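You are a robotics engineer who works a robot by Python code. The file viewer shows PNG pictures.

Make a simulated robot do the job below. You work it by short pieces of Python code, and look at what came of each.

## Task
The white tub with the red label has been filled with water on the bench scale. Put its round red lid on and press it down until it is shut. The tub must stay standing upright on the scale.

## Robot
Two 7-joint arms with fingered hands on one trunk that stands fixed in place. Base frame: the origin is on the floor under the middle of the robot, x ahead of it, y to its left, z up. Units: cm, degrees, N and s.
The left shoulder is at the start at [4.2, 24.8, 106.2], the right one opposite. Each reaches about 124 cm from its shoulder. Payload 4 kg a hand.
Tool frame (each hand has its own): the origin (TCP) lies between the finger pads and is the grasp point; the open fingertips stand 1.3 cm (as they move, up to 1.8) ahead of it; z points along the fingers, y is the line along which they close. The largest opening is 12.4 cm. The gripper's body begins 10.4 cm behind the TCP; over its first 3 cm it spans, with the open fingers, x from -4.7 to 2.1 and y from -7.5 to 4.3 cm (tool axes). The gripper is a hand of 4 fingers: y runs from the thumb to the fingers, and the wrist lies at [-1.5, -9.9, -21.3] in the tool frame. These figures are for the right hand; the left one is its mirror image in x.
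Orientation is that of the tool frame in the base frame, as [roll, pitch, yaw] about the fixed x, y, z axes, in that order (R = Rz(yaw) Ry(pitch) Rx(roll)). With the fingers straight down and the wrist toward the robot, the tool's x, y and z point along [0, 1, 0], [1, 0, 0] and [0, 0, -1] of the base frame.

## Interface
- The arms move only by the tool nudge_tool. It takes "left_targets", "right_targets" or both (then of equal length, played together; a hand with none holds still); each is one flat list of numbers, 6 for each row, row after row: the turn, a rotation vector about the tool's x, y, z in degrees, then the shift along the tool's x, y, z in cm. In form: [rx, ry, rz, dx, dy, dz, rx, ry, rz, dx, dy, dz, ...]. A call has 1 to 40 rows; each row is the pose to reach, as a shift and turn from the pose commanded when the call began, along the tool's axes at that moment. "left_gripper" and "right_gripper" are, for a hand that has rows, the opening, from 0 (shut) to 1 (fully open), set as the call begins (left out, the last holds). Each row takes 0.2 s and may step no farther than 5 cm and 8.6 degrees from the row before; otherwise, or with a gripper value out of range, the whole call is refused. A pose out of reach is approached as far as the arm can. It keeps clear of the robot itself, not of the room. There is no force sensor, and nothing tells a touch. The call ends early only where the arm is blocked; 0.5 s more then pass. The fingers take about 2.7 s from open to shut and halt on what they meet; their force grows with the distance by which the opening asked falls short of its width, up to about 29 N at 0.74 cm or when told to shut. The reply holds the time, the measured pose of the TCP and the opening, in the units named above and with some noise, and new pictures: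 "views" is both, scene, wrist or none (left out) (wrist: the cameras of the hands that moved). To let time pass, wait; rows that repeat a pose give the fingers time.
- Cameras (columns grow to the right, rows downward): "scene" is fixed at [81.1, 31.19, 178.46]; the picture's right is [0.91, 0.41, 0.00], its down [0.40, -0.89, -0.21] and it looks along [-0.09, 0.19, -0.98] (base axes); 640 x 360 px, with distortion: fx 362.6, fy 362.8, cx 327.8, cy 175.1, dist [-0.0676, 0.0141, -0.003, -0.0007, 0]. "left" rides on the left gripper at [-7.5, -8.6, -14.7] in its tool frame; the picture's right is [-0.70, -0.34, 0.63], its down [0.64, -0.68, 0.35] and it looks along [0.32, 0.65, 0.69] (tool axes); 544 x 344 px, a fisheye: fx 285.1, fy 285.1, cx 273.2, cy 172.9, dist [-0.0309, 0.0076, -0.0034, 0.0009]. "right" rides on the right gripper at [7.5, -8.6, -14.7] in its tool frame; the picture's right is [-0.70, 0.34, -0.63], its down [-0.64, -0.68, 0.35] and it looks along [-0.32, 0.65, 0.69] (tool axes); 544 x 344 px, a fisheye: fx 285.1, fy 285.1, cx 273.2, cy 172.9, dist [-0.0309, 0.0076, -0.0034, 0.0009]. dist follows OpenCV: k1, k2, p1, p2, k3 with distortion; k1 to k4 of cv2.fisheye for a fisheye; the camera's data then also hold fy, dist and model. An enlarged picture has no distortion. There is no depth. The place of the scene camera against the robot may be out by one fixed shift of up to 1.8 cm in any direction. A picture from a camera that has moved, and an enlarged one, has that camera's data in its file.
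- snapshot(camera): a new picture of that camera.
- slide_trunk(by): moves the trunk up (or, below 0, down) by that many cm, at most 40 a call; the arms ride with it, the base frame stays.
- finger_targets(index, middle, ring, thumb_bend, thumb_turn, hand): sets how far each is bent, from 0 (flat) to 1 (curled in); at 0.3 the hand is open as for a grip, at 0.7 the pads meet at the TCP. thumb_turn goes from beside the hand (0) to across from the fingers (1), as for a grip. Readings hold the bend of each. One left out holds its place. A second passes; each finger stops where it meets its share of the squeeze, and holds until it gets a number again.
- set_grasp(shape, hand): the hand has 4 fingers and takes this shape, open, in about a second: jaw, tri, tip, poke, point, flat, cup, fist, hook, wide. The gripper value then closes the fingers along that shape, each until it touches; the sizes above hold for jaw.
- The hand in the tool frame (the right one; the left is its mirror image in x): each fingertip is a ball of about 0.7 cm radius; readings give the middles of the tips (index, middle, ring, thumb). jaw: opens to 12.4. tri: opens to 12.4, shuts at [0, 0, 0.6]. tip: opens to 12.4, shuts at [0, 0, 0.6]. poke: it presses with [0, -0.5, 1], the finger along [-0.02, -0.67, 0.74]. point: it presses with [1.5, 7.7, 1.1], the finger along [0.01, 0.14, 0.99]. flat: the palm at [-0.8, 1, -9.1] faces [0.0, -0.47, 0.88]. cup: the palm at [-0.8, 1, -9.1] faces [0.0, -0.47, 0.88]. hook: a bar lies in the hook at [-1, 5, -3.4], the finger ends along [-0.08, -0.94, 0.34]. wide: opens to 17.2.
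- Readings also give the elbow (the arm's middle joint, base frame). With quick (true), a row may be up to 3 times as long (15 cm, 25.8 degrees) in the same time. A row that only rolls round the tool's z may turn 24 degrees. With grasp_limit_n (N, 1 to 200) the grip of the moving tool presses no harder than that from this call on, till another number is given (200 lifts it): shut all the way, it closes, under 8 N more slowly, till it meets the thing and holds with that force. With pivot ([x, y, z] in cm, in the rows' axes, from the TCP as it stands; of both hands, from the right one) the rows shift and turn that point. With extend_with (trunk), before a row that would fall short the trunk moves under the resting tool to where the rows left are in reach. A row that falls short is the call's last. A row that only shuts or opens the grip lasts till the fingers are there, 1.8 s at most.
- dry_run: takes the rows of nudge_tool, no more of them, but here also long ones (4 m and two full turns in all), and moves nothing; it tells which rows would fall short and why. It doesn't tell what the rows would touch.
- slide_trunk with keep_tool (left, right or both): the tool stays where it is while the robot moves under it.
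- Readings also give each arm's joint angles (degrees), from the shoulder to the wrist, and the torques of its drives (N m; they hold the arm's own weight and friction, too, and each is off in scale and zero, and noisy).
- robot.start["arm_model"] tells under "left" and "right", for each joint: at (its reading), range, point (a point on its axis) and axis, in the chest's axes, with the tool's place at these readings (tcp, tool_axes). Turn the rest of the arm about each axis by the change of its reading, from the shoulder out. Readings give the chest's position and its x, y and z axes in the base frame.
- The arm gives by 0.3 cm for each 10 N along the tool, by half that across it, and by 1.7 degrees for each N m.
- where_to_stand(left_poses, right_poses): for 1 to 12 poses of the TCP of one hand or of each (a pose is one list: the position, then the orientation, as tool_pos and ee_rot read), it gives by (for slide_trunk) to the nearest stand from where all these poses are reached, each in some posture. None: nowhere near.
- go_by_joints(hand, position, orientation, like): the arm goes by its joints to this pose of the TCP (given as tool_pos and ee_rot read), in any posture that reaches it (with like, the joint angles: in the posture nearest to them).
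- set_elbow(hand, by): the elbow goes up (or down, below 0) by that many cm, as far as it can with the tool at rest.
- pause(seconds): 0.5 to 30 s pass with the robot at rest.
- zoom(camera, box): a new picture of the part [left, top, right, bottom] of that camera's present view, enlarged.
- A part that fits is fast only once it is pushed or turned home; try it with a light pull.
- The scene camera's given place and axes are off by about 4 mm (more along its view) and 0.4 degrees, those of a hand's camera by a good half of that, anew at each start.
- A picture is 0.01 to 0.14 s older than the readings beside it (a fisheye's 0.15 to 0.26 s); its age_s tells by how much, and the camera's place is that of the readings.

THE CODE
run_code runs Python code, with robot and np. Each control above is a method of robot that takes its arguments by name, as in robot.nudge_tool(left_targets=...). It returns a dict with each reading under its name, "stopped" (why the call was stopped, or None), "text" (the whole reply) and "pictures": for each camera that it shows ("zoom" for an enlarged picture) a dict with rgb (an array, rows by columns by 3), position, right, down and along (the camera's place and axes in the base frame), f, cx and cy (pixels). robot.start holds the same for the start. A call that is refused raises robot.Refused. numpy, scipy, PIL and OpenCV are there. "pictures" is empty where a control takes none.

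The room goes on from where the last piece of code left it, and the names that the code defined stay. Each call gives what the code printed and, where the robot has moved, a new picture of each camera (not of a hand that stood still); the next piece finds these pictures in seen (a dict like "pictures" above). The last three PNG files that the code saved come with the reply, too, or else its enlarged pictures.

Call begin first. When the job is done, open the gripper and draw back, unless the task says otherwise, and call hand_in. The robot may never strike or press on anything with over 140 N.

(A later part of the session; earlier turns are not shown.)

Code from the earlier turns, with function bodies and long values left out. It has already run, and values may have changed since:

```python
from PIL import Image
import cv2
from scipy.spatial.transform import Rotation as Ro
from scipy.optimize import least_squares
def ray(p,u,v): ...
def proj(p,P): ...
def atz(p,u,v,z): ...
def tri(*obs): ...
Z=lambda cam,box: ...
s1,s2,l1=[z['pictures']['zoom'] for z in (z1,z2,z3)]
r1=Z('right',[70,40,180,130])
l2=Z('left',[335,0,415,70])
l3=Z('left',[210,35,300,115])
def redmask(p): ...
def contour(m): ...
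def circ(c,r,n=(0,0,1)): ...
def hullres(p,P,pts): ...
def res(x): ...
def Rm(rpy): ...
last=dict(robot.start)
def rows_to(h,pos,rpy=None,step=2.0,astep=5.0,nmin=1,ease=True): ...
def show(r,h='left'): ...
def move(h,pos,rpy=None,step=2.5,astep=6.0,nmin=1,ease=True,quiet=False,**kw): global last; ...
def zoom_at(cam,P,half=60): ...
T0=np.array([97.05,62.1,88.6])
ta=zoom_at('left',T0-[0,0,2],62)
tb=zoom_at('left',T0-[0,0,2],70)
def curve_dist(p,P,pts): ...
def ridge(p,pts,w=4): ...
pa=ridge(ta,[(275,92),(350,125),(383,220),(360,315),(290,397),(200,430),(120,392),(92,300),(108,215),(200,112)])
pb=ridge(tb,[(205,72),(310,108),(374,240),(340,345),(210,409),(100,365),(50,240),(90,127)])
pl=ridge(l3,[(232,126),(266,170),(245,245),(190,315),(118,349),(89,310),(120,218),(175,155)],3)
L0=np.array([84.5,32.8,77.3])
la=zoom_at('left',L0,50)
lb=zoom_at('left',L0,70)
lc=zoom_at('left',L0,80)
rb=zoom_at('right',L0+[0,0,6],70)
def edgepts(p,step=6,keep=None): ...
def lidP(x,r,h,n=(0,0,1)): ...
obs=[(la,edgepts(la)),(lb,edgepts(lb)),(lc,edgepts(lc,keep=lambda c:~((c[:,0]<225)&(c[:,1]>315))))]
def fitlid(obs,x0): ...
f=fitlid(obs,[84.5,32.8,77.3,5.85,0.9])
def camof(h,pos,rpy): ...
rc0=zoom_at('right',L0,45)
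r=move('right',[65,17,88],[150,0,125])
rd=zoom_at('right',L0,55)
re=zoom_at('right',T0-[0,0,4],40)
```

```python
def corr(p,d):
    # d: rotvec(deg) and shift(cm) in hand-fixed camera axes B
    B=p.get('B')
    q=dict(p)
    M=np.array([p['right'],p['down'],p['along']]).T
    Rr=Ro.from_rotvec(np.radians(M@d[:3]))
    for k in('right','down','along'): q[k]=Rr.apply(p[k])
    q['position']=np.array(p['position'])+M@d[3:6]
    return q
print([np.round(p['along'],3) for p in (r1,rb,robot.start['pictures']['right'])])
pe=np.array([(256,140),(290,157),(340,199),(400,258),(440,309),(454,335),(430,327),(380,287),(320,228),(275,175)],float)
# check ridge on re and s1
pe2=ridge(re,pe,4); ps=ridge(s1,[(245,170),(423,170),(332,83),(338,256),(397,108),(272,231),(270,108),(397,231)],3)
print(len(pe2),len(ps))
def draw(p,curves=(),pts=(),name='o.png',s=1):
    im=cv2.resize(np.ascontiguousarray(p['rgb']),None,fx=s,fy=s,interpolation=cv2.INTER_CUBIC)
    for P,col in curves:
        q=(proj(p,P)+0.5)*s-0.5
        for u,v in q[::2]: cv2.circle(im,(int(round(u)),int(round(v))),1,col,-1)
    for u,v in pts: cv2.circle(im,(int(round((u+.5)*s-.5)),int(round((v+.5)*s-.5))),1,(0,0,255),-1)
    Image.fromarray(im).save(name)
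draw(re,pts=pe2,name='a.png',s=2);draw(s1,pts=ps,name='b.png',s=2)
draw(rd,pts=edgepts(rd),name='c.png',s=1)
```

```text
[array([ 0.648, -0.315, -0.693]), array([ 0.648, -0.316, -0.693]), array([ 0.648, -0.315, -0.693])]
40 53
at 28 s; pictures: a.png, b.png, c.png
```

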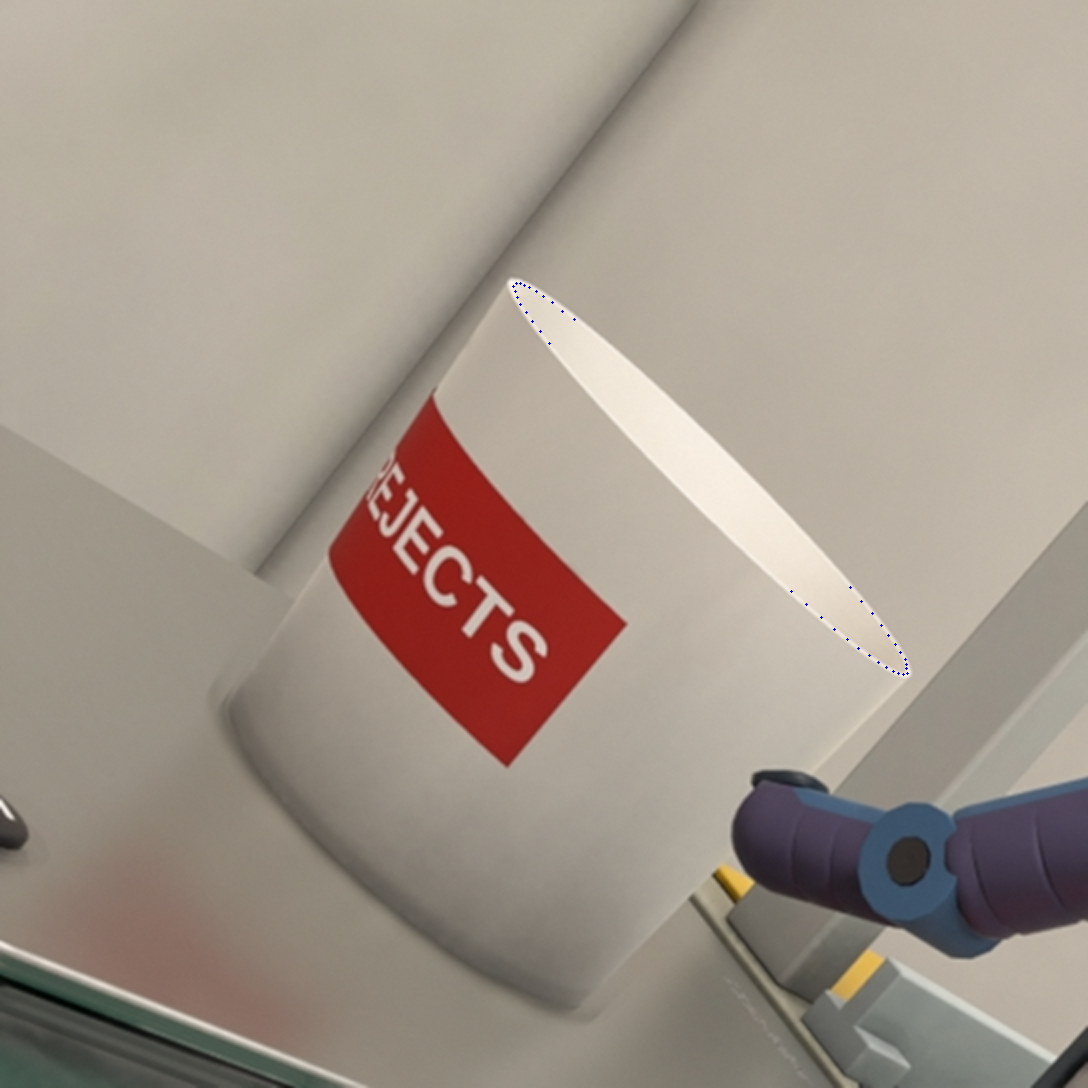

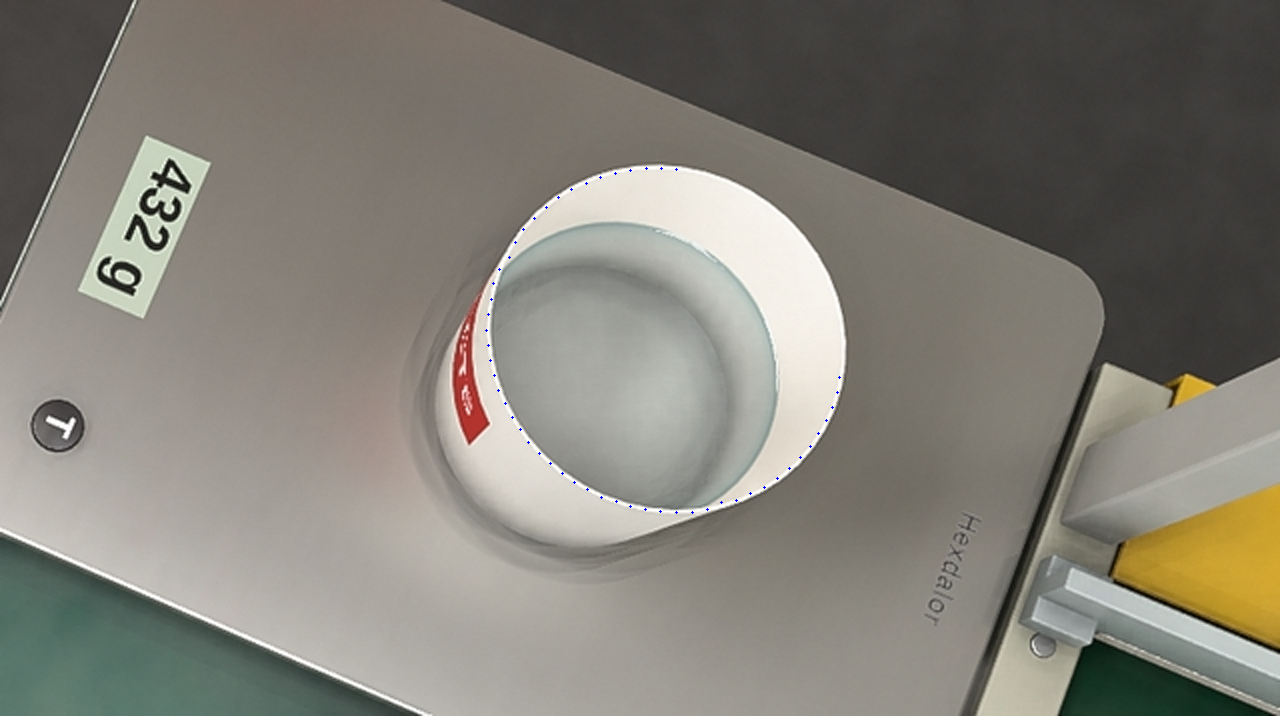

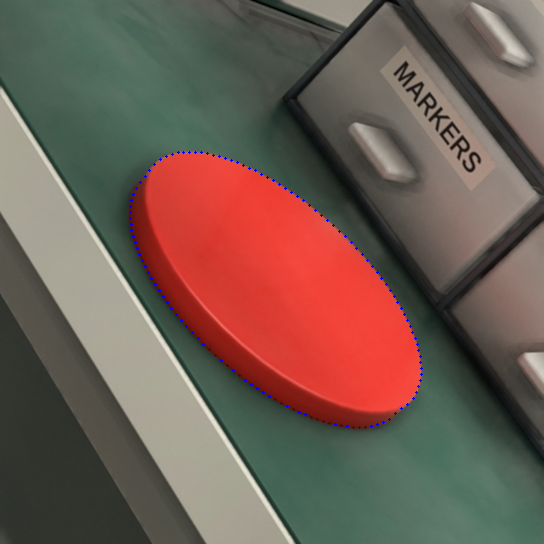

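```python
def hull_dist(p,P,pts):
    q=proj(p,P); idx=cv2.convexHull(q.astype(np.float32),returnPoints=False)[:,0]
    return poly_dist(q[idx],pts)
def poly_dist(a,pts):
    b=np.roll(a,-1,0); ab=b-a
    D=pts[:,None,:]-a[None]
    t=np.clip((D*ab).sum(2)/((ab*ab).sum(1)+1e-12),0,1)
    E=D-t[...,None]*ab; d=np.linalg.norm(E,axis=2); i=d.argmin(1); k=np.arange(len(pts))
    area=np.sign((a[:,0]*b[:,1]-a[:,1]*b[:,0]).sum())
    return d[k,i]*np.sign(ab[i,0]*E[k,i,1]-ab[i,1]*E[k,i,0])*area   # + inside
LO=[('left',la,edgepts(la,12)),('left',lb,edgepts(lb,12)),('left',lc,edgepts(lc,12,keep=lambda c:~((c[:,0]<225)&(c[:,1]>315)))),('left',l2,edgepts(l2,12)),
    ('right',r1,edgepts(r1,12)),('right',rc0,edgepts(rc0,12)),('right',rd,edgepts(rd,12)),('scene',s2,edgepts(s2,12))]
TO=[('left',ta,pa),('left',tb,pb),('left',l3,pl),('right',re,pe2),('scene',s1,ps)]
ci={'left':0,'right':1,'scene':2}
sig=np.r_[[.22]*3,[.22]*3,[.22]*3,[.22]*3,[.4]*3,[1,1,1]]
NP=len(LO)+len(TO)
def unpack(x): return x[:5],x[5:9],x[9:27].reshape(3,6),x[27:].reshape(NP,6)
def resall(x):
    l,t,c,n=unpack(x); out=[]
    for i,(h,p,q) in enumerate(LO):
        out.append((hull_dist(corr(p,c[ci[h]]+n[i]),lidP(l,l[3],l[4]),q)-0.5)/1.5)
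    for i,(h,p,q) in enumerate(TO):
        out.append(poly_dist(proj(corr(p,c[ci[h]]+n[len(LO)+i]),circ(t[:3],t[3])),q)/1.5)
    out.append(c.ravel()/sig); out.append((n/np.r_[[.07]*3,[.05]*3]).ravel())
    return np.concatenate(out)
x0=np.r_[84.7,33,77.3,5.85,0.9,97.3,62.4,88.3,5.45,np.zeros(18+6*NP)]
import time;t0=time.time()
F=least_squares(resall,x0,max_nfev=15)
l,t,c,n=unpack(F.x); sd=np.sqrt(np.diag(np.linalg.inv(F.jac.T@F.jac)))
np.set_printoptions(precision=3,suppress=True)
print(time.time()-t0,F.cost);print('lid',l,sd[:5]);print('tub',t,sd[5:9]);print(c);print(sd[9:27].reshape(3,6));print(n)
CAL={h:c[ci[h]].copy() for h in ci}
```

```text
7.284071683883667 98.00601155617696
lid [85.111 32.824 77.267  5.872  0.941] [0.089 0.086 0.141 0.015 0.025]
tub [97.378 62.095 88.853  5.311] [0.107 0.1   0.142 0.015]
[[ 0.024  0.079 -0.258 -0.121 -0.329  0.321]
 [ 0.139  0.041  0.294  0.286  0.131  0.017]
 [ 0.061  0.158 -0.161  0.572  0.346  1.427]]
[[0.087 0.092 0.098 0.123 0.093 0.103]
 [0.136 0.11  0.095 0.15  0.109 0.1  ]
 [0.293 0.3   0.273 0.499 0.504 0.285]]
[[ 0.035 -0.054 -0.053 -0.087  0.024 -0.078]
 [ 0.016 -0.038  0.003 -0.018  0.001  0.017]
 [ 0.043  0.038 -0.027  0.062 -0.034  0.024]
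 [-0.102  0.057  0.047  0.019  0.013  0.031]
 [ 0.008 -0.008  0.004 -0.003 -0.003 -0.002]
 [ 0.011 -0.012  0.002 -0.006 -0.008 -0.003]
 [-0.06   0.015 -0.002  0.024  0.024  0.023]
 [-0.053 -0.035  0.01  -0.01   0.018  0.012]
 [ 0.014 -0.079  0.01  -0.064 -0.019 -0.018]
 [-0.003  0.08  -0.017  0.084  0.005  0.039]
 [-0.002  0.003  0.012 -0.003 -0.007  0.001]
 [ 0.055  0.01   0.025 -0.001 -0.005 -0.018]
 [ 0.055  0.04  -0.015  0.011 -0.017 -0.008]]
at 28 s; pictures: none, as the robot has not moved
```

```python
for i,(h,p,q) in enumerate(LO):
    e=hull_dist(corr(p,c[ci[h]]+n[i]),lidP(l,l[3],l[4]),q)-0.5; print('lid',h,len(e),round(e.mean(),2),round(e.std(),2))
for i,(h,p,q) in enumerate(TO):
    e=poly_dist(proj(corr(p,c[ci[h]]+n[len(LO)+i]),circ(t[:3],t[3])),q); print('tub',h,len(e),round(e.mean(),2),round(e.std(),2))
def tips(r,h='left'):
    return np.array(r[h+'_tool_pos'])+Rm(r[h+'_ee_rot']).apply(r[h+'_fingertips'])
def ball(p,X,r=0.7):
    return circ(X,r,np.array(p['position'])-X)[::3]
r=move('left',[85.0,32.8,82],[180,0,8],left_gripper=0.82)
r=robot.pause(seconds=0.7); print(r['left_gripper_width'],r['left_bend'],r['left_fingertips']); show(r)
q=zoom_at('right',[85,32.8,81],65); qc=corr(q,CAL['right'])
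draw(qc,[(ball(qc,X),(0,255,0)) for X in tips(r)]+[(ball(q,X),(255,255,0)) for X in tips(r)],name='a.png',s=2)
q2=zoom_at('left',tips(r)[0],45); qc=corr(q2,CAL['left'])
draw(qc,[(ball(qc,X),(0,255,0)) for X in tips(r)]+[(ball(q2,X),(255,255,0)) for X in tips(r)],name='b.png',s=1)
```

```text
lid left 73 0.48 1.11
lid left 72 -0.03 0.72
lid left 68 -0.05 0.82
lid left 61 -0.28 1.08
lid right 55 -0.0 0.36
lid right 65 -0.02 0.37
lid right 62 -0.11 0.43
lid scene 49 -0.27 0.27
tub left 61 0.07 0.32
tub left 72 -0.15 0.39
tub left 39 -0.11 0.36
tub right 40 0.47 0.23
tub scene 53 0.08 0.47
t 28.9 stop None pos [84.91, 32.69, 82.01] rot [180.0, 0.1, 7.9] w 14.81 elb [40.87, 62.73, 103.57]
14.14 [0.26, 0.26, 0.26, 0.37, 0.97] [[-0.83, 7.7, 0.06], [0.85, 7.83, 0.01], [2.58, 7.89, -0.52], [0.03, -7.73, -0.31]]
t 29.6 stop None pos [84.9, 32.7, 82.02] rot [180.0, 0.1, 7.9] w 14.14 elb [40.73, 62.94, 103.61]
at 30 s; pictures: scene, left, a.png, b.png
```

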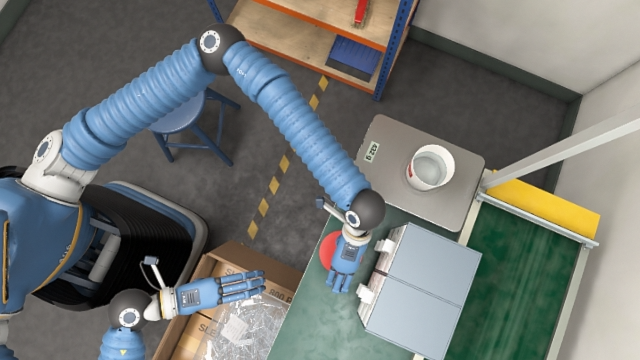

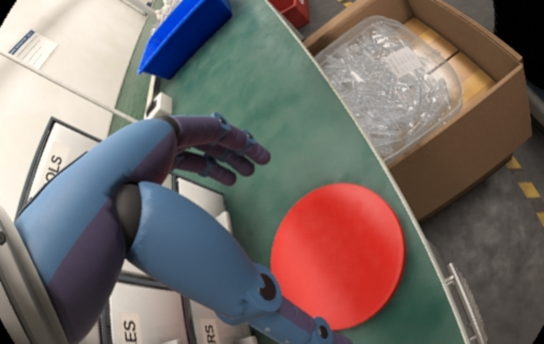

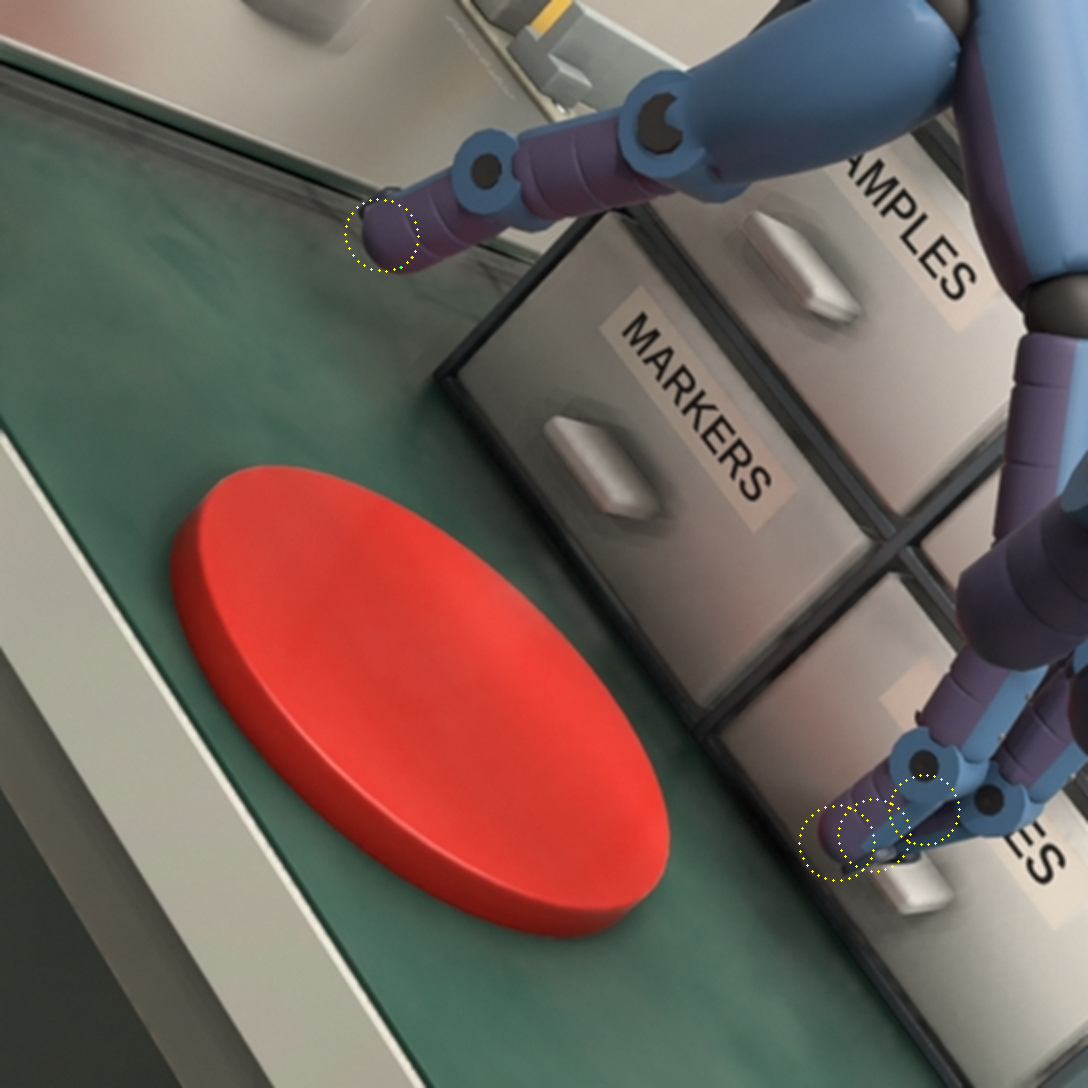

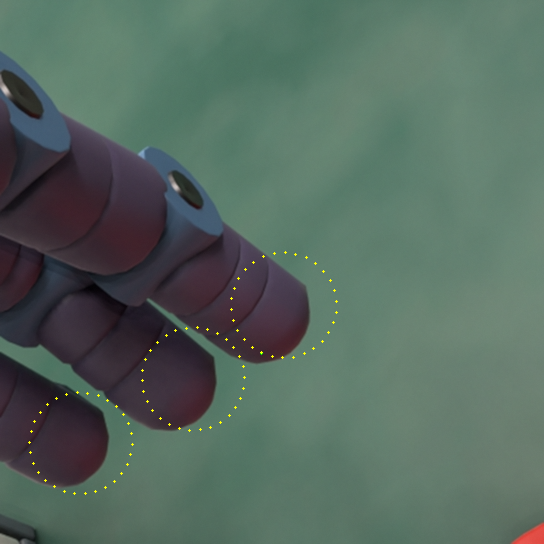

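```python
def grip(g,n=4,h='left',**kw):
    global last
    r=robot.nudge_tool(**{h+'_targets':[0.0]*6*n,h+'_gripper':g},**kw); last=r
    print('w',r[h+'_gripper_width'],r[h+'_bend'],r[h+'_fingertips'],r['stopped']); return r
r=grip(0.68,6)
q=zoom_at('right',[85,32.8,81],65); qc=corr(q,CAL['right'])
draw(qc,[(ball(qc,X),(0,255,0)) for X in tips(r)],name='a.png',s=2)
r=grip(0.77,6)
print(r['text'])
```

```text
w 11.45 [0.32, 0.32, 0.32, 0.32, 0.98] [[-0.82, 6.45, 0.6], [0.96, 6.6, 0.42], [2.55, 6.64, 0.0], [0.0, -6.6, 0.16]] None
w 13.4 [0.28, 0.28, 0.28, 0.38, 0.98] [[-0.73, 7.25, 0.2], [0.93, 7.29, 0.27], [2.49, 7.4, -0.26], [-0.02, -7.24, -0.11]] None
t: 34.2
left_tool_pos: [84.9, 32.7, 82.02]
left_ee_rot: [180.0, 0.1, 7.9]
left_gripper_width: 13.4
left_shape: wide
left_bend: [0.28, 0.28, 0.28, 0.38, 0.98]
left_fingertips: [[-0.73, 7.25, 0.2], [0.93, 7.29, 0.27], [2.49, 7.4, -0.26], [-0.02, -7.24, -0.11]]
left_joint angles: [-37.3, 129.5, 63.9, 84.0, 139.3, -68.0, -59.4]
left_joint torques: [30.43, 15.15, 20.11, -2.23, 0.36, 0.14, -0.32]
left_elbow: [40.73, 62.94, 103.61]
right_tool_pos: [64.93, 16.84, 88.18]
right_ee_rot: [149.8, 0.0, 125.1]
right_gripper_width: 12.36
right_shape: jaw
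right_bend: [0.3, 0.3, 0.3, 0.3, 0.98]
right_fingertips: [[0.74, 6.91, 0.5], [-0.91, 6.86, 0.48], [-2.64, 6.98, 0.04], [0.1, -6.88, 0.14]]
right_joint angles: [121.9, 24.1, -79.0, 126.3, 41.0, -73.4, 75.0]
right_joint torques: [35.27, 2.18, 16.22, -2.28, -1.54, 0.59, -0.22]
right_elbow: [57.26, -42.81, 95.31]
left joints allow a turn about the tool's z of: [90.0, -190.0]
trunk travel left (down, up): [-6.5, 41.3]
chest position: [5.99, 0.21, 88.8]
chest axes: [[0.9157, -0.001, -0.4019], [0.0, 1.0, -0.0024], [0.4019, 0.0022, 0.9157]]
at 34 s; pictures: scene, left, a.png
```

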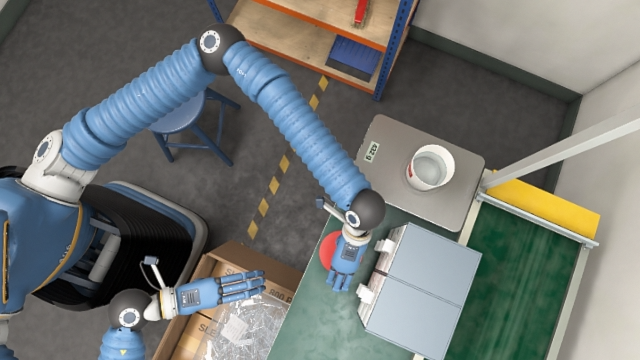

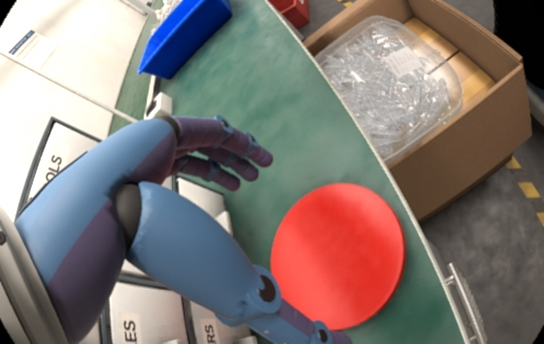

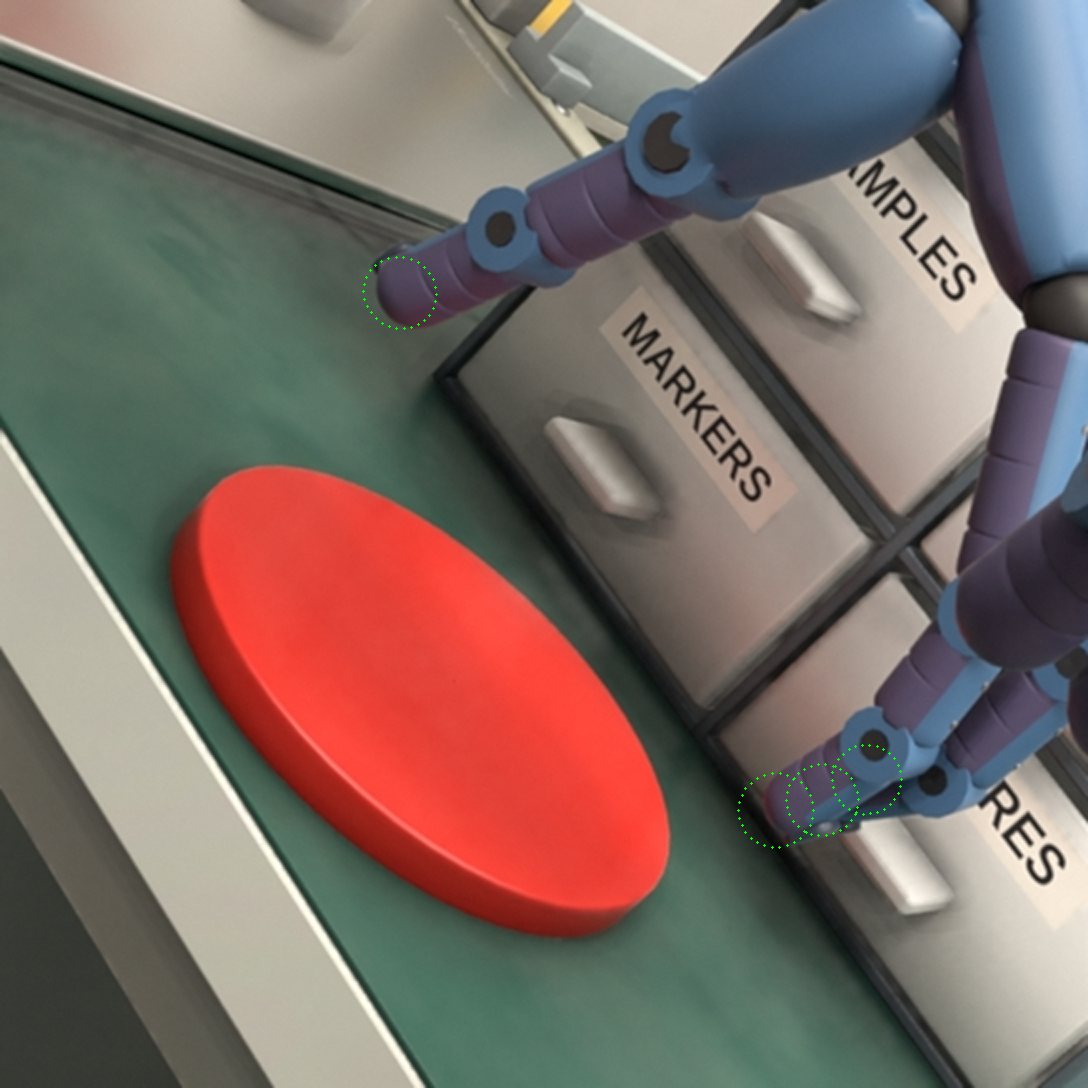

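```python
def side(r,P=[85,32.8,78.5],half=60,name='a.png',extra=()):
    q=zoom_at('right',P,half); qc=corr(q,CAL['right'])
    draw(qc,[(ball(qc,X),(0,255,0)) for X in tips(r)]+list(extra),name=name,s=2); return q
r=move('left',[85.15,32.9,79.0],[178.5,0,8],step=1.5)
r=move('left',[85.15,32.9,77.7],[178.5,0,8],step=0.6)
r=robot.pause(seconds=0.5); show(r); print(tips(r),r['left_joint torques'])
q=side(r)
ld=zoom_at('left',[85,32.8,77.3],115)
pc=corr(ld,CAL['left'])
draw(pc,[(lidP(l,l[3],l[4])[360:],(0,255,255))]+[(ball(pc,X),(0,255,0)) for X in tips(r)],name='b.png',s=2)
```

```text
t 35.5 stop None pos [84.99, 32.73, 78.98] rot [178.7, 0.3, 7.8] w 13.4 elb [40.76, 63.19, 102.26]
t 36.6 stop None pos [85.14, 32.69, 77.67] rot [178.7, 0.3, 7.8] w 13.4 elb [40.92, 63.46, 101.67]
t 37.1 stop None pos [85.15, 32.7, 77.68] rot [178.7, 0.3, 7.8] w 13.4 elb [40.92, 63.46, 101.67]
[[85.411 25.415 77.648]
 [87.061 25.599 77.571]
 [88.622 25.714 78.095]
 [84.147 39.871 77.626]] [30.57, 13.84, 20.47, -1.89, 0.33, 0.14, -0.36]
at 37 s; pictures: scene, left, a.png, b.png
```

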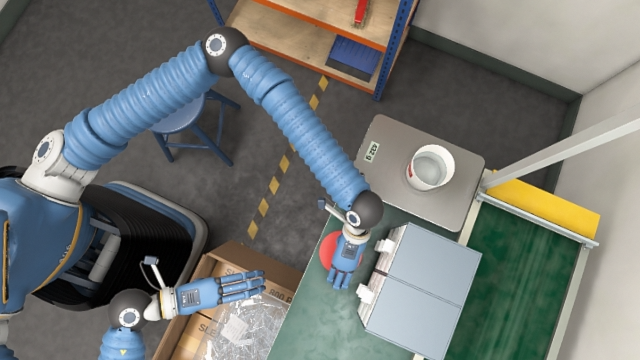

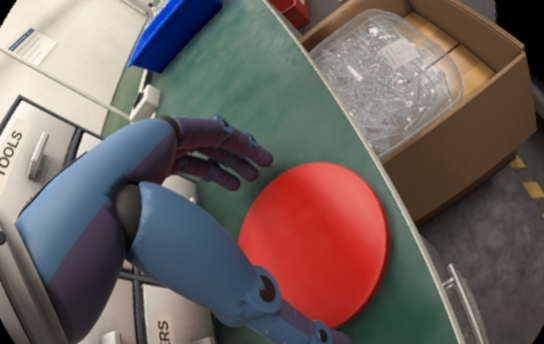

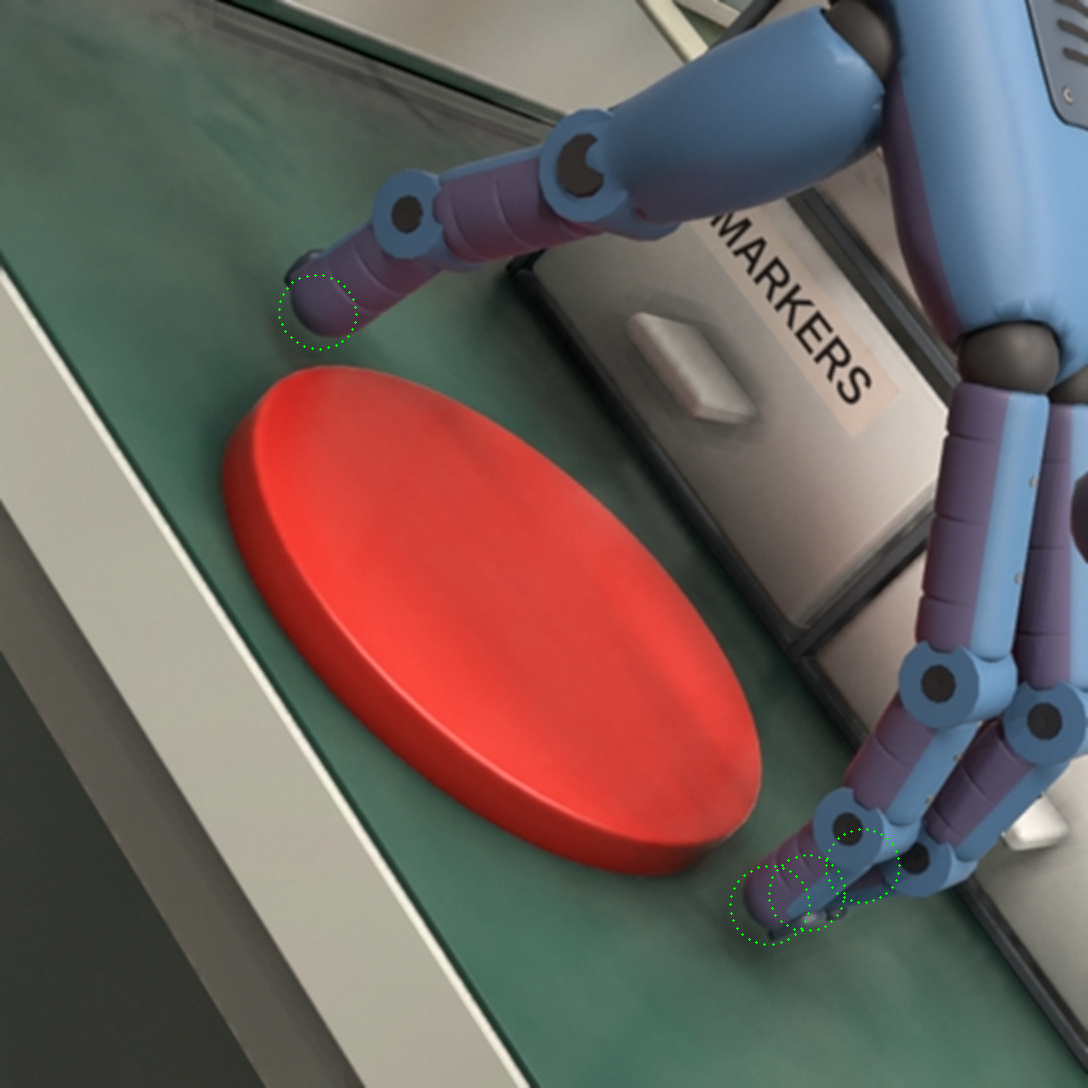

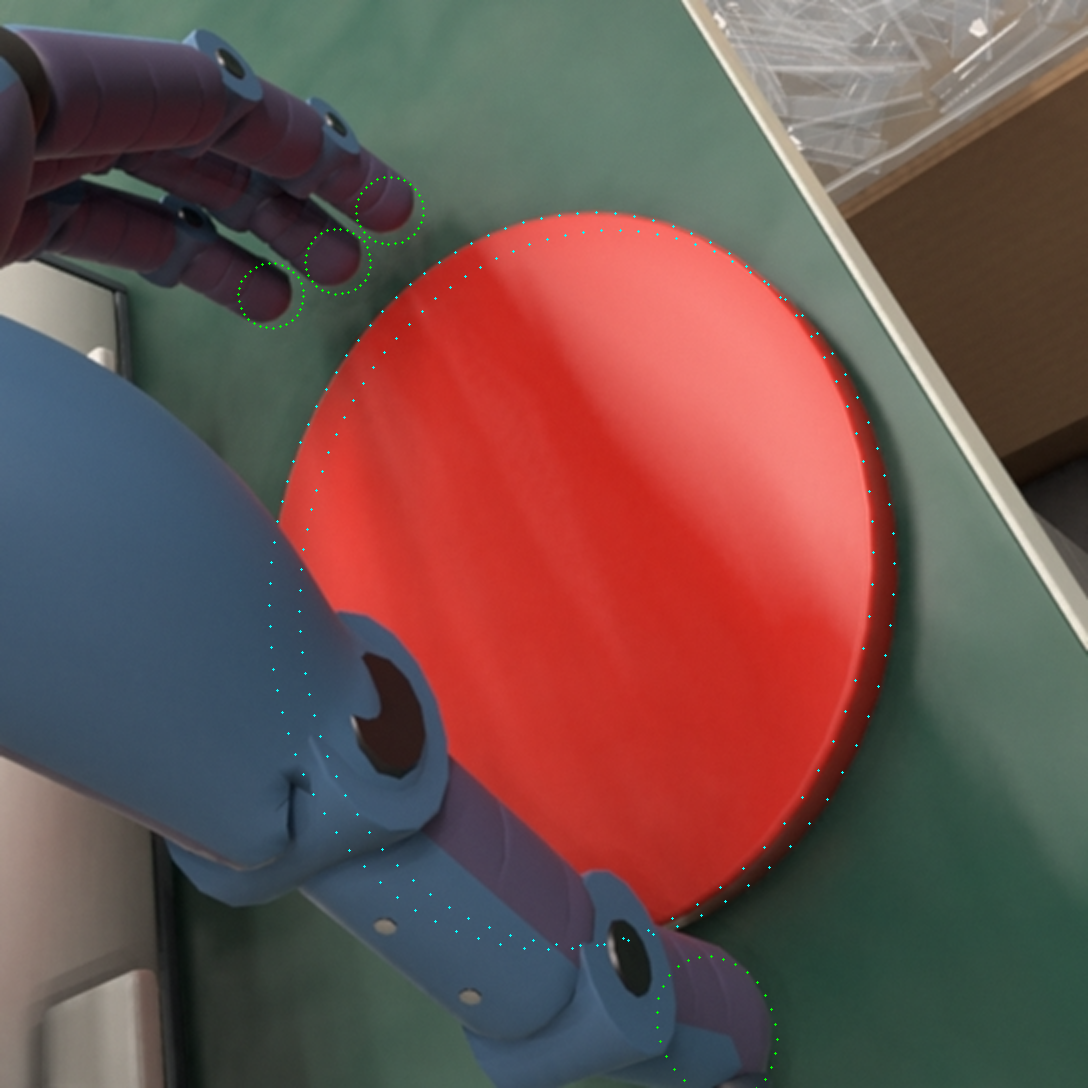

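```python
r=move('left',[85.15,33.0,77.8],[178.4,0,8],step=0.6)
r=robot.set_grasp(shape='tri',hand='left'); show(r); print(r['left_bend'],tips(r),r['left_joint torques'])
for z in (77.5,77.3,77.15,77.0):
    r=move('left',[85.15,33.0,z],[178.4,0,8],step=0.3,nmin=2)
    print(r['left_bend'],tips(r)[:,2],r['left_joint torques'])
q=side(r)
```

```text
t 37.6 stop None pos [84.96, 32.77, 77.78] rot [178.2, 0.2, 7.8] w 13.4 elb [41.04, 63.74, 101.33]
t 38.5 stop None pos [84.97, 32.77, 77.77] rot [178.2, 0.2, 7.8] w 12.36 elb [41.04, 63.74, 101.33]
[0.3, 0.3, 0.92, 0.3, 0.98] [[84.979 25.774 77.481]
 [86.756 25.919 77.568]
 [87.243 34.315 83.876]
 [84.016 39.577 77.464]] [30.66, 13.8, 20.63, -1.74, 0.3, 0.15, -0.32]
t 39.3 stop None pos [85.11, 32.75, 77.39] rot [178.2, 0.2, 7.8] w 12.36 elb [40.99, 63.91, 101.66]
[0.3, 0.3, 0.95, 0.3, 0.98] [77.101 77.188 84.065 77.084] [30.84, 13.68, 20.46, -1.58, 0.33, 0.2, -0.37]
t 39.9 stop None pos [85.15, 32.79, 77.28] rot [178.2, 0.2, 7.8] w 12.36 elb [40.9, 63.72, 101.14]
[0.3, 0.3, 0.95, 0.3, 0.98] [76.991 77.078 83.955 76.974] [30.08, 13.77, 20.22, -1.32, 0.3, 0.19, -0.37]
t 40.6 stop None pos [85.14, 32.82, 77.24] rot [178.2, 0.2, 7.8] w 12.36 elb [40.93, 63.63, 101.03]
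[0.3, 0.3, 0.95, 0.3, 0.98] [76.951 77.038 83.915 76.934] [30.21, 13.61, 20.47, -2.07, 0.4, 0.13, -0.38]
t 41.9 stop None pos [85.11, 32.94, 77.09] rot [178.1, 0.2, 7.8] w 11.77 elb [41.09, 63.81, 101.11]
[0.3, 0.3, 0.95, 0.32, 0.98] [76.813 76.9   83.763 76.772] [28.26, 13.28, 18.0, -1.51, -0.17, -0.01, -0.34]
at 42 s; pictures: scene, left, a.png
```

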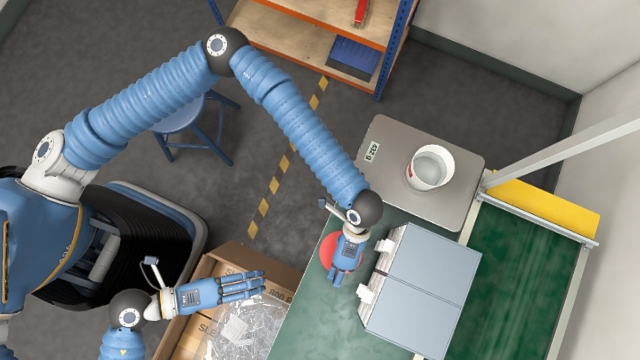

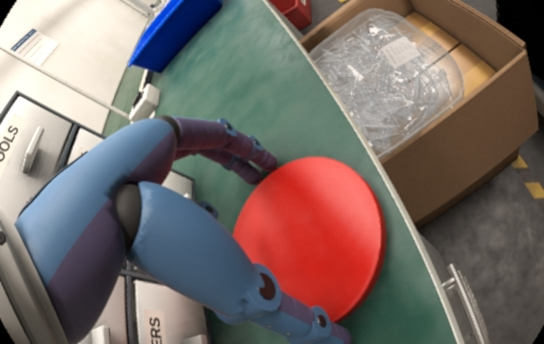

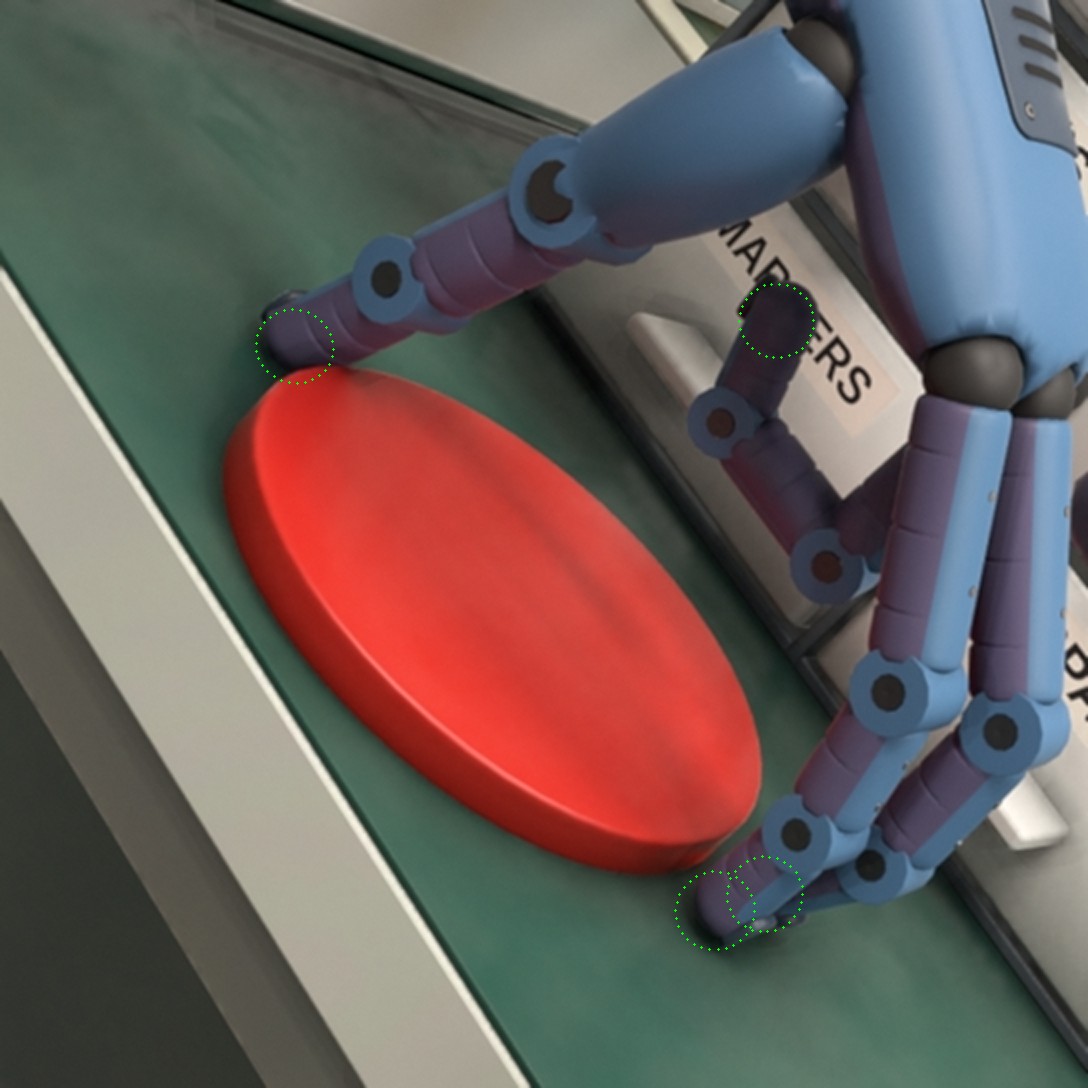

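```python
print(r['left_fingertips'])
r=move('left',[85.15,33.0,77.12],[178.4,0,8],step=0.3,nmin=2); print(r['left_fingertips'],r['left_joint torques'])
r=grip(0.0,8,grasp_limit_n=9); show(r); print(tips(r),r['left_joint torques'])
q=side(r)
```

```text
[[-0.94, 6.92, 0.51], [0.84, 7.02, 0.42], [2.47, -1.04, -6.72], [-0.02, -6.88, 0.09]]
t 44.0 stop None pos [85.07, 32.78, 77.03] rot [178.1, 0.3, 7.8] w 12.39 elb [40.91, 63.74, 101.42]
[[-0.94, 6.92, 0.51], [0.87, 6.93, 0.46], [2.47, -1.04, -6.72], [-0.02, -6.88, 0.09]] [29.36, 14.37, 18.7, -1.41, -0.04, 0.05, -0.27]
w 11.11 [0.34, 0.34, 1.0, 0.33, 0.98] [[-0.89, 6.42, 0.46], [0.83, 6.2, 0.33], [2.38, -0.81, -7.9], [-0.01, -6.57, 0.28]] None
t 46.1 stop None pos [85.06, 32.81, 77.04] rot [178.6, 0.2, 7.9] w 11.11 elb [40.73, 63.57, 101.28]
[[85.061 26.319 76.74 ]
 [86.735 26.777 76.859]
 [87.307 34.134 84.909]
 [84.147 39.307 76.6  ]] [28.85, 14.31, 18.89, -1.28, 0.2, 0.19, -0.4]
at 46 s; pictures: scene, left, a.png
```

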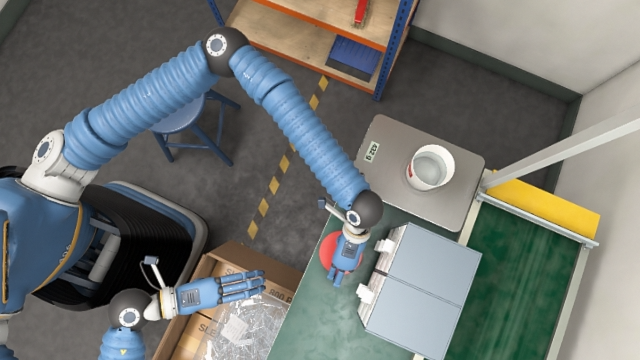

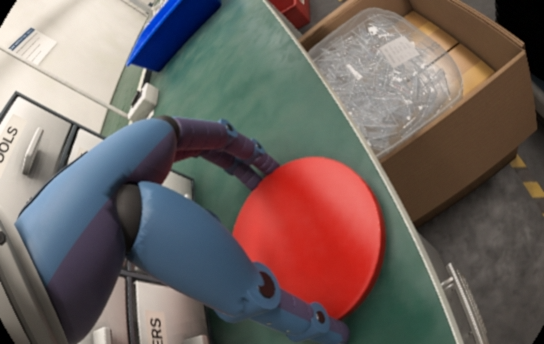

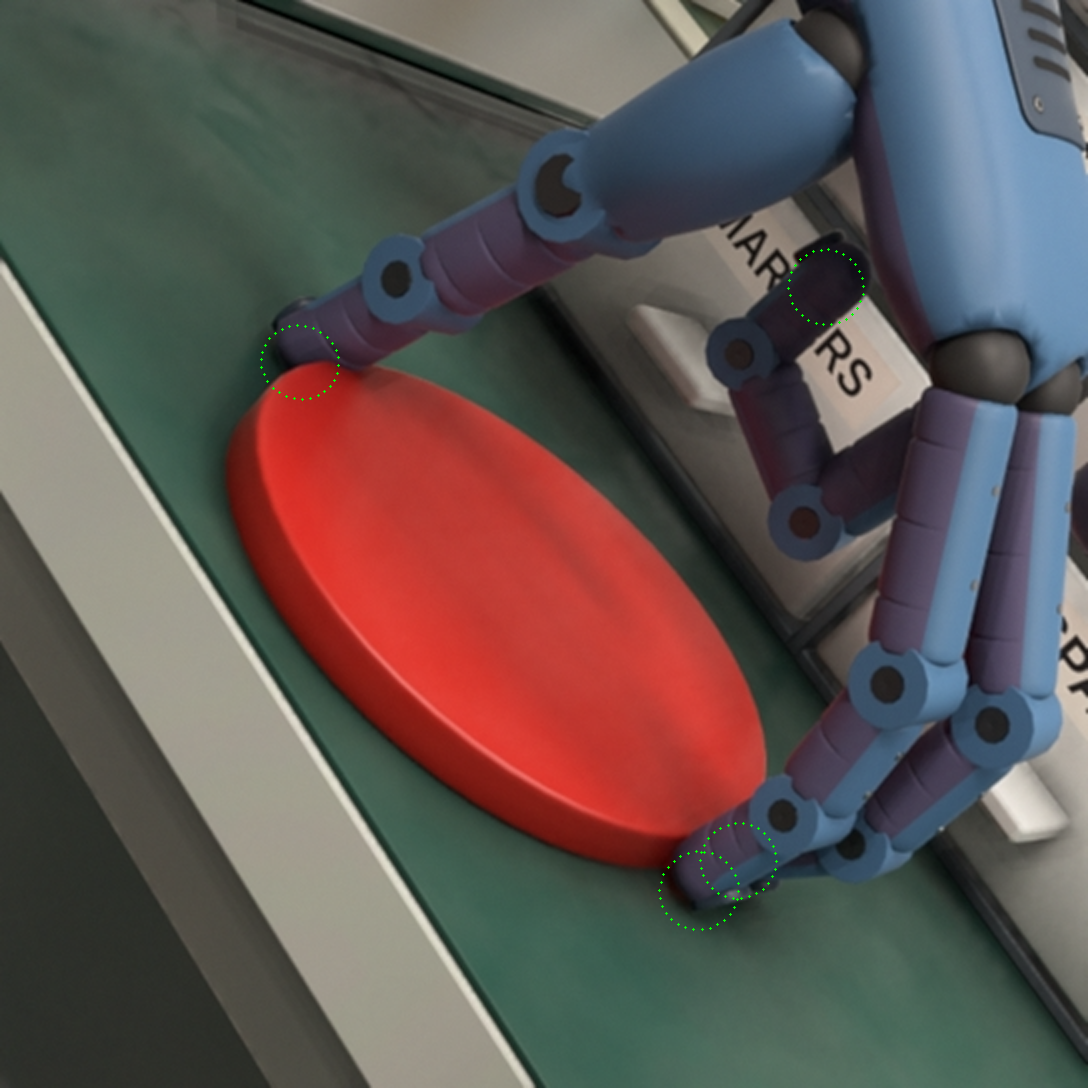

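```python
r=move('left',[85.15,33.0,79.2],step=0.4)
r=robot.pause(seconds=0.7); show(r); print(r['left_fingertips'],r['left_joint torques'])
q=side(r,[85,32.8,80])
```

```text
t 48.1 stop None pos [85.09, 32.89, 79.21] rot [178.3, 0.2, 8.0] w 11.17 elb [40.67, 63.31, 102.19]
t 48.8 stop None pos [85.09, 32.9, 79.17] rot [178.3, 0.2, 8.0] w 11.17 elb [40.67, 63.31, 102.19]
[[-0.89, 6.42, 0.46], [0.91, 6.29, 0.49], [2.48, -0.63, -7.87], [-0.05, -6.5, 0.22]] [30.12, 14.88, 20.51, -1.95, 0.37, 0.15, -0.33]
at 49 s; pictures: scene, left, a.png
```

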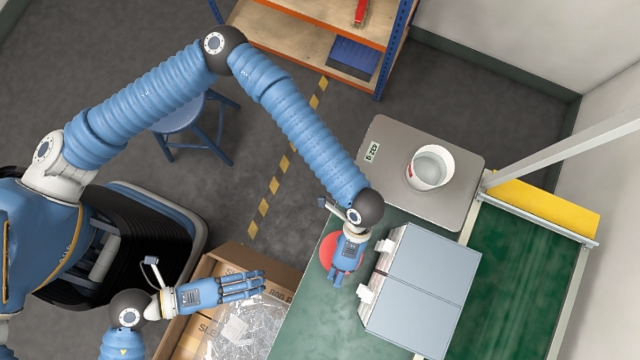

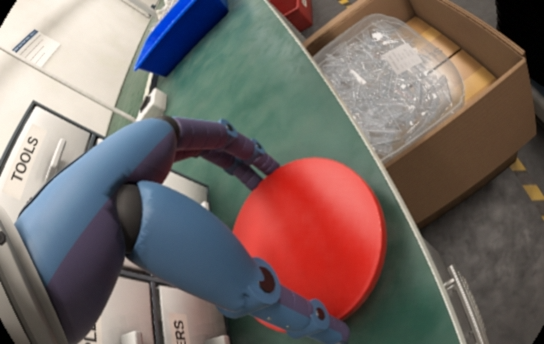

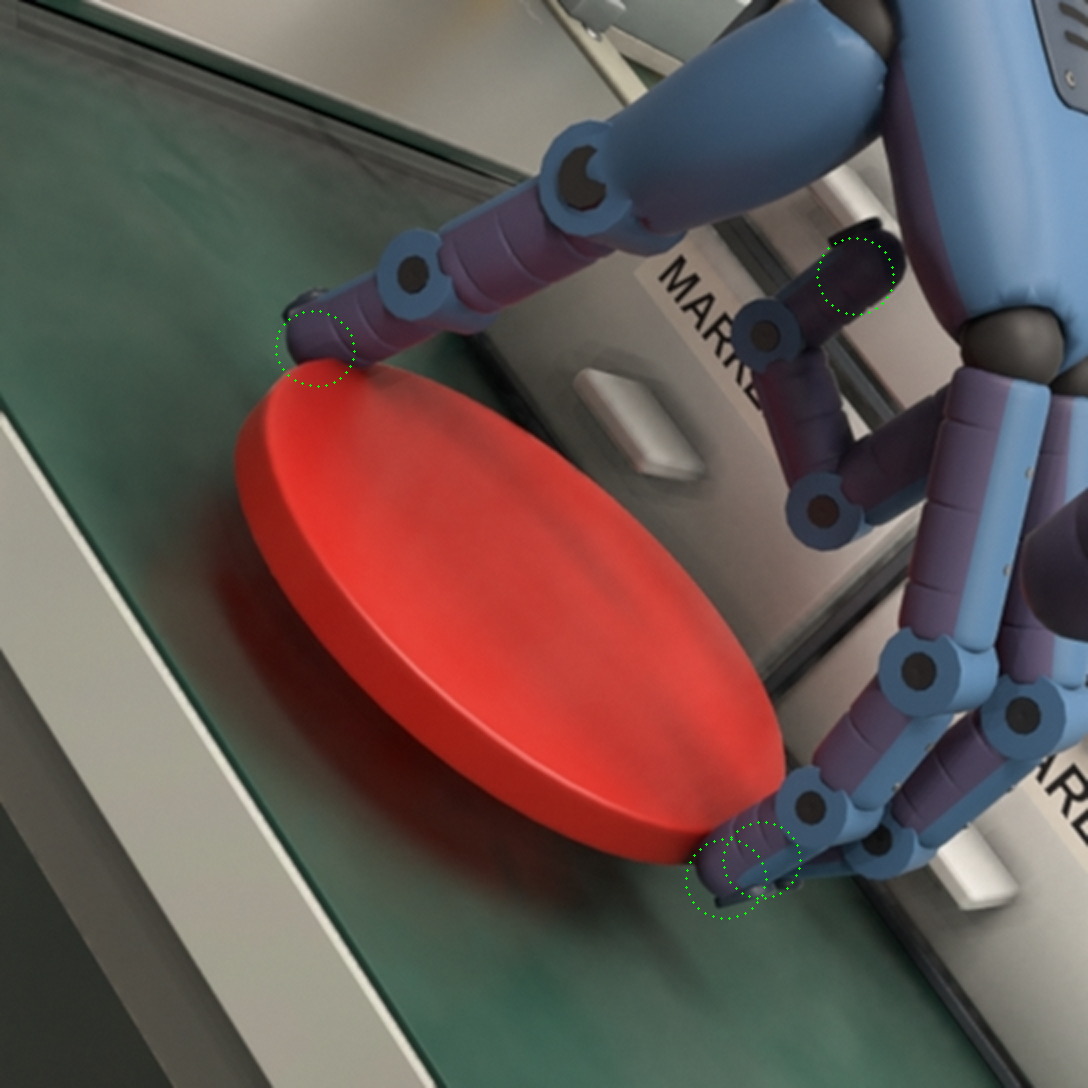

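```python
def redmask2(p,thr=0.42):
    a=p['rgb'].astype(float)+1
    m=((a[...,0]-a[...,1])>55)&(a[...,0]>1.5*a[...,2])&(a[...,0]>100)
    return cv2.morphologyEx(m.astype(np.uint8),cv2.MORPH_OPEN,np.ones((3,3)))
def clean_edge(p,step=5):
    m=redmask2(p); c=contour(m); H,W=m.shape
    h=cv2.convexHull(c.astype(np.float32))
    keep=np.array([cv2.pointPolygonTest(h,(float(u),float(v)),True)<1.2 for u,v in c])
    keep&=(c[:,0]>2)&(c[:,1]>2)&(c[:,0]<W-3)&(c[:,1]<H-3)
    return c[keep][::step]
def fit_held(views,x0,r=None,h=None):
    r=r or l[3]; h=h or l[4]
    O=[(corr(p,CAL[k]),clean_edge(p)) for k,p in views]
    fn=lambda x:np.concatenate([hull_dist(p,lidP(x,r,h,(x[3],x[4],1)),q)-0.5 for p,q in O])
    f=least_squares(fn,np.r_[x0,0,0],loss='cauchy',f_scale=1.5,x_scale=[1,1,1,.1,.1])
    return f.x,np.median(np.abs(f.fun)),O
g1=zoom_at('left',[85,32.8,79.3],105)
r=robot.pause(seconds=3); show(r)
g2=zoom_at('left',[85,32.8,79.3],105); g3=zoom_at('right',[85,32.8,79.3],55)
print('mask change',redmask2(g1).sum(),redmask2(g2).sum(),(redmask2(g1)^redmask2(g2)).sum())
for v in ([('left',g2)],[('right',g3)],[('left',g2),('right',g3)]):
    x,e,O=fit_held(v,[85.1,32.9,79.4]); print(x[:3],np.degrees(x[3:]),e)
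for (p,q),nm in zip(O,'ab'): draw(p,[(lidP(x,l[3],l[4],(x[3],x[4],1))[360:],(0,255,255))],pts=q,name=nm+'.png',s=1)
Rt=Rm(r['left_ee_rot']); lid_t=Rt.inv().apply(x[:3]-r['left_tool_pos']); n_t=Rt.inv().apply([x[3],x[4],1]); print(lid_t,n_t)
```

```text
t 51.8 stop None pos [85.09, 32.9, 79.16] rot [178.3, 0.2, 7.8] w 11.17 elb [40.67, 63.31, 102.19]
mask change 87995 87523 1738
[84.989 32.535 78.652] [-0.811  3.679] 0.6503695533891988
[85.218 33.047 79.235] [0.306 1.072] 0.2952317352452991
[84.884 32.924 79.385] [0.819 0.803] 0.8018941792344552
[-0.202 -0.046 -0.225] [ 0.013  0.018 -1.   ]
at 52 s; pictures: scene, a.png, b.png
```

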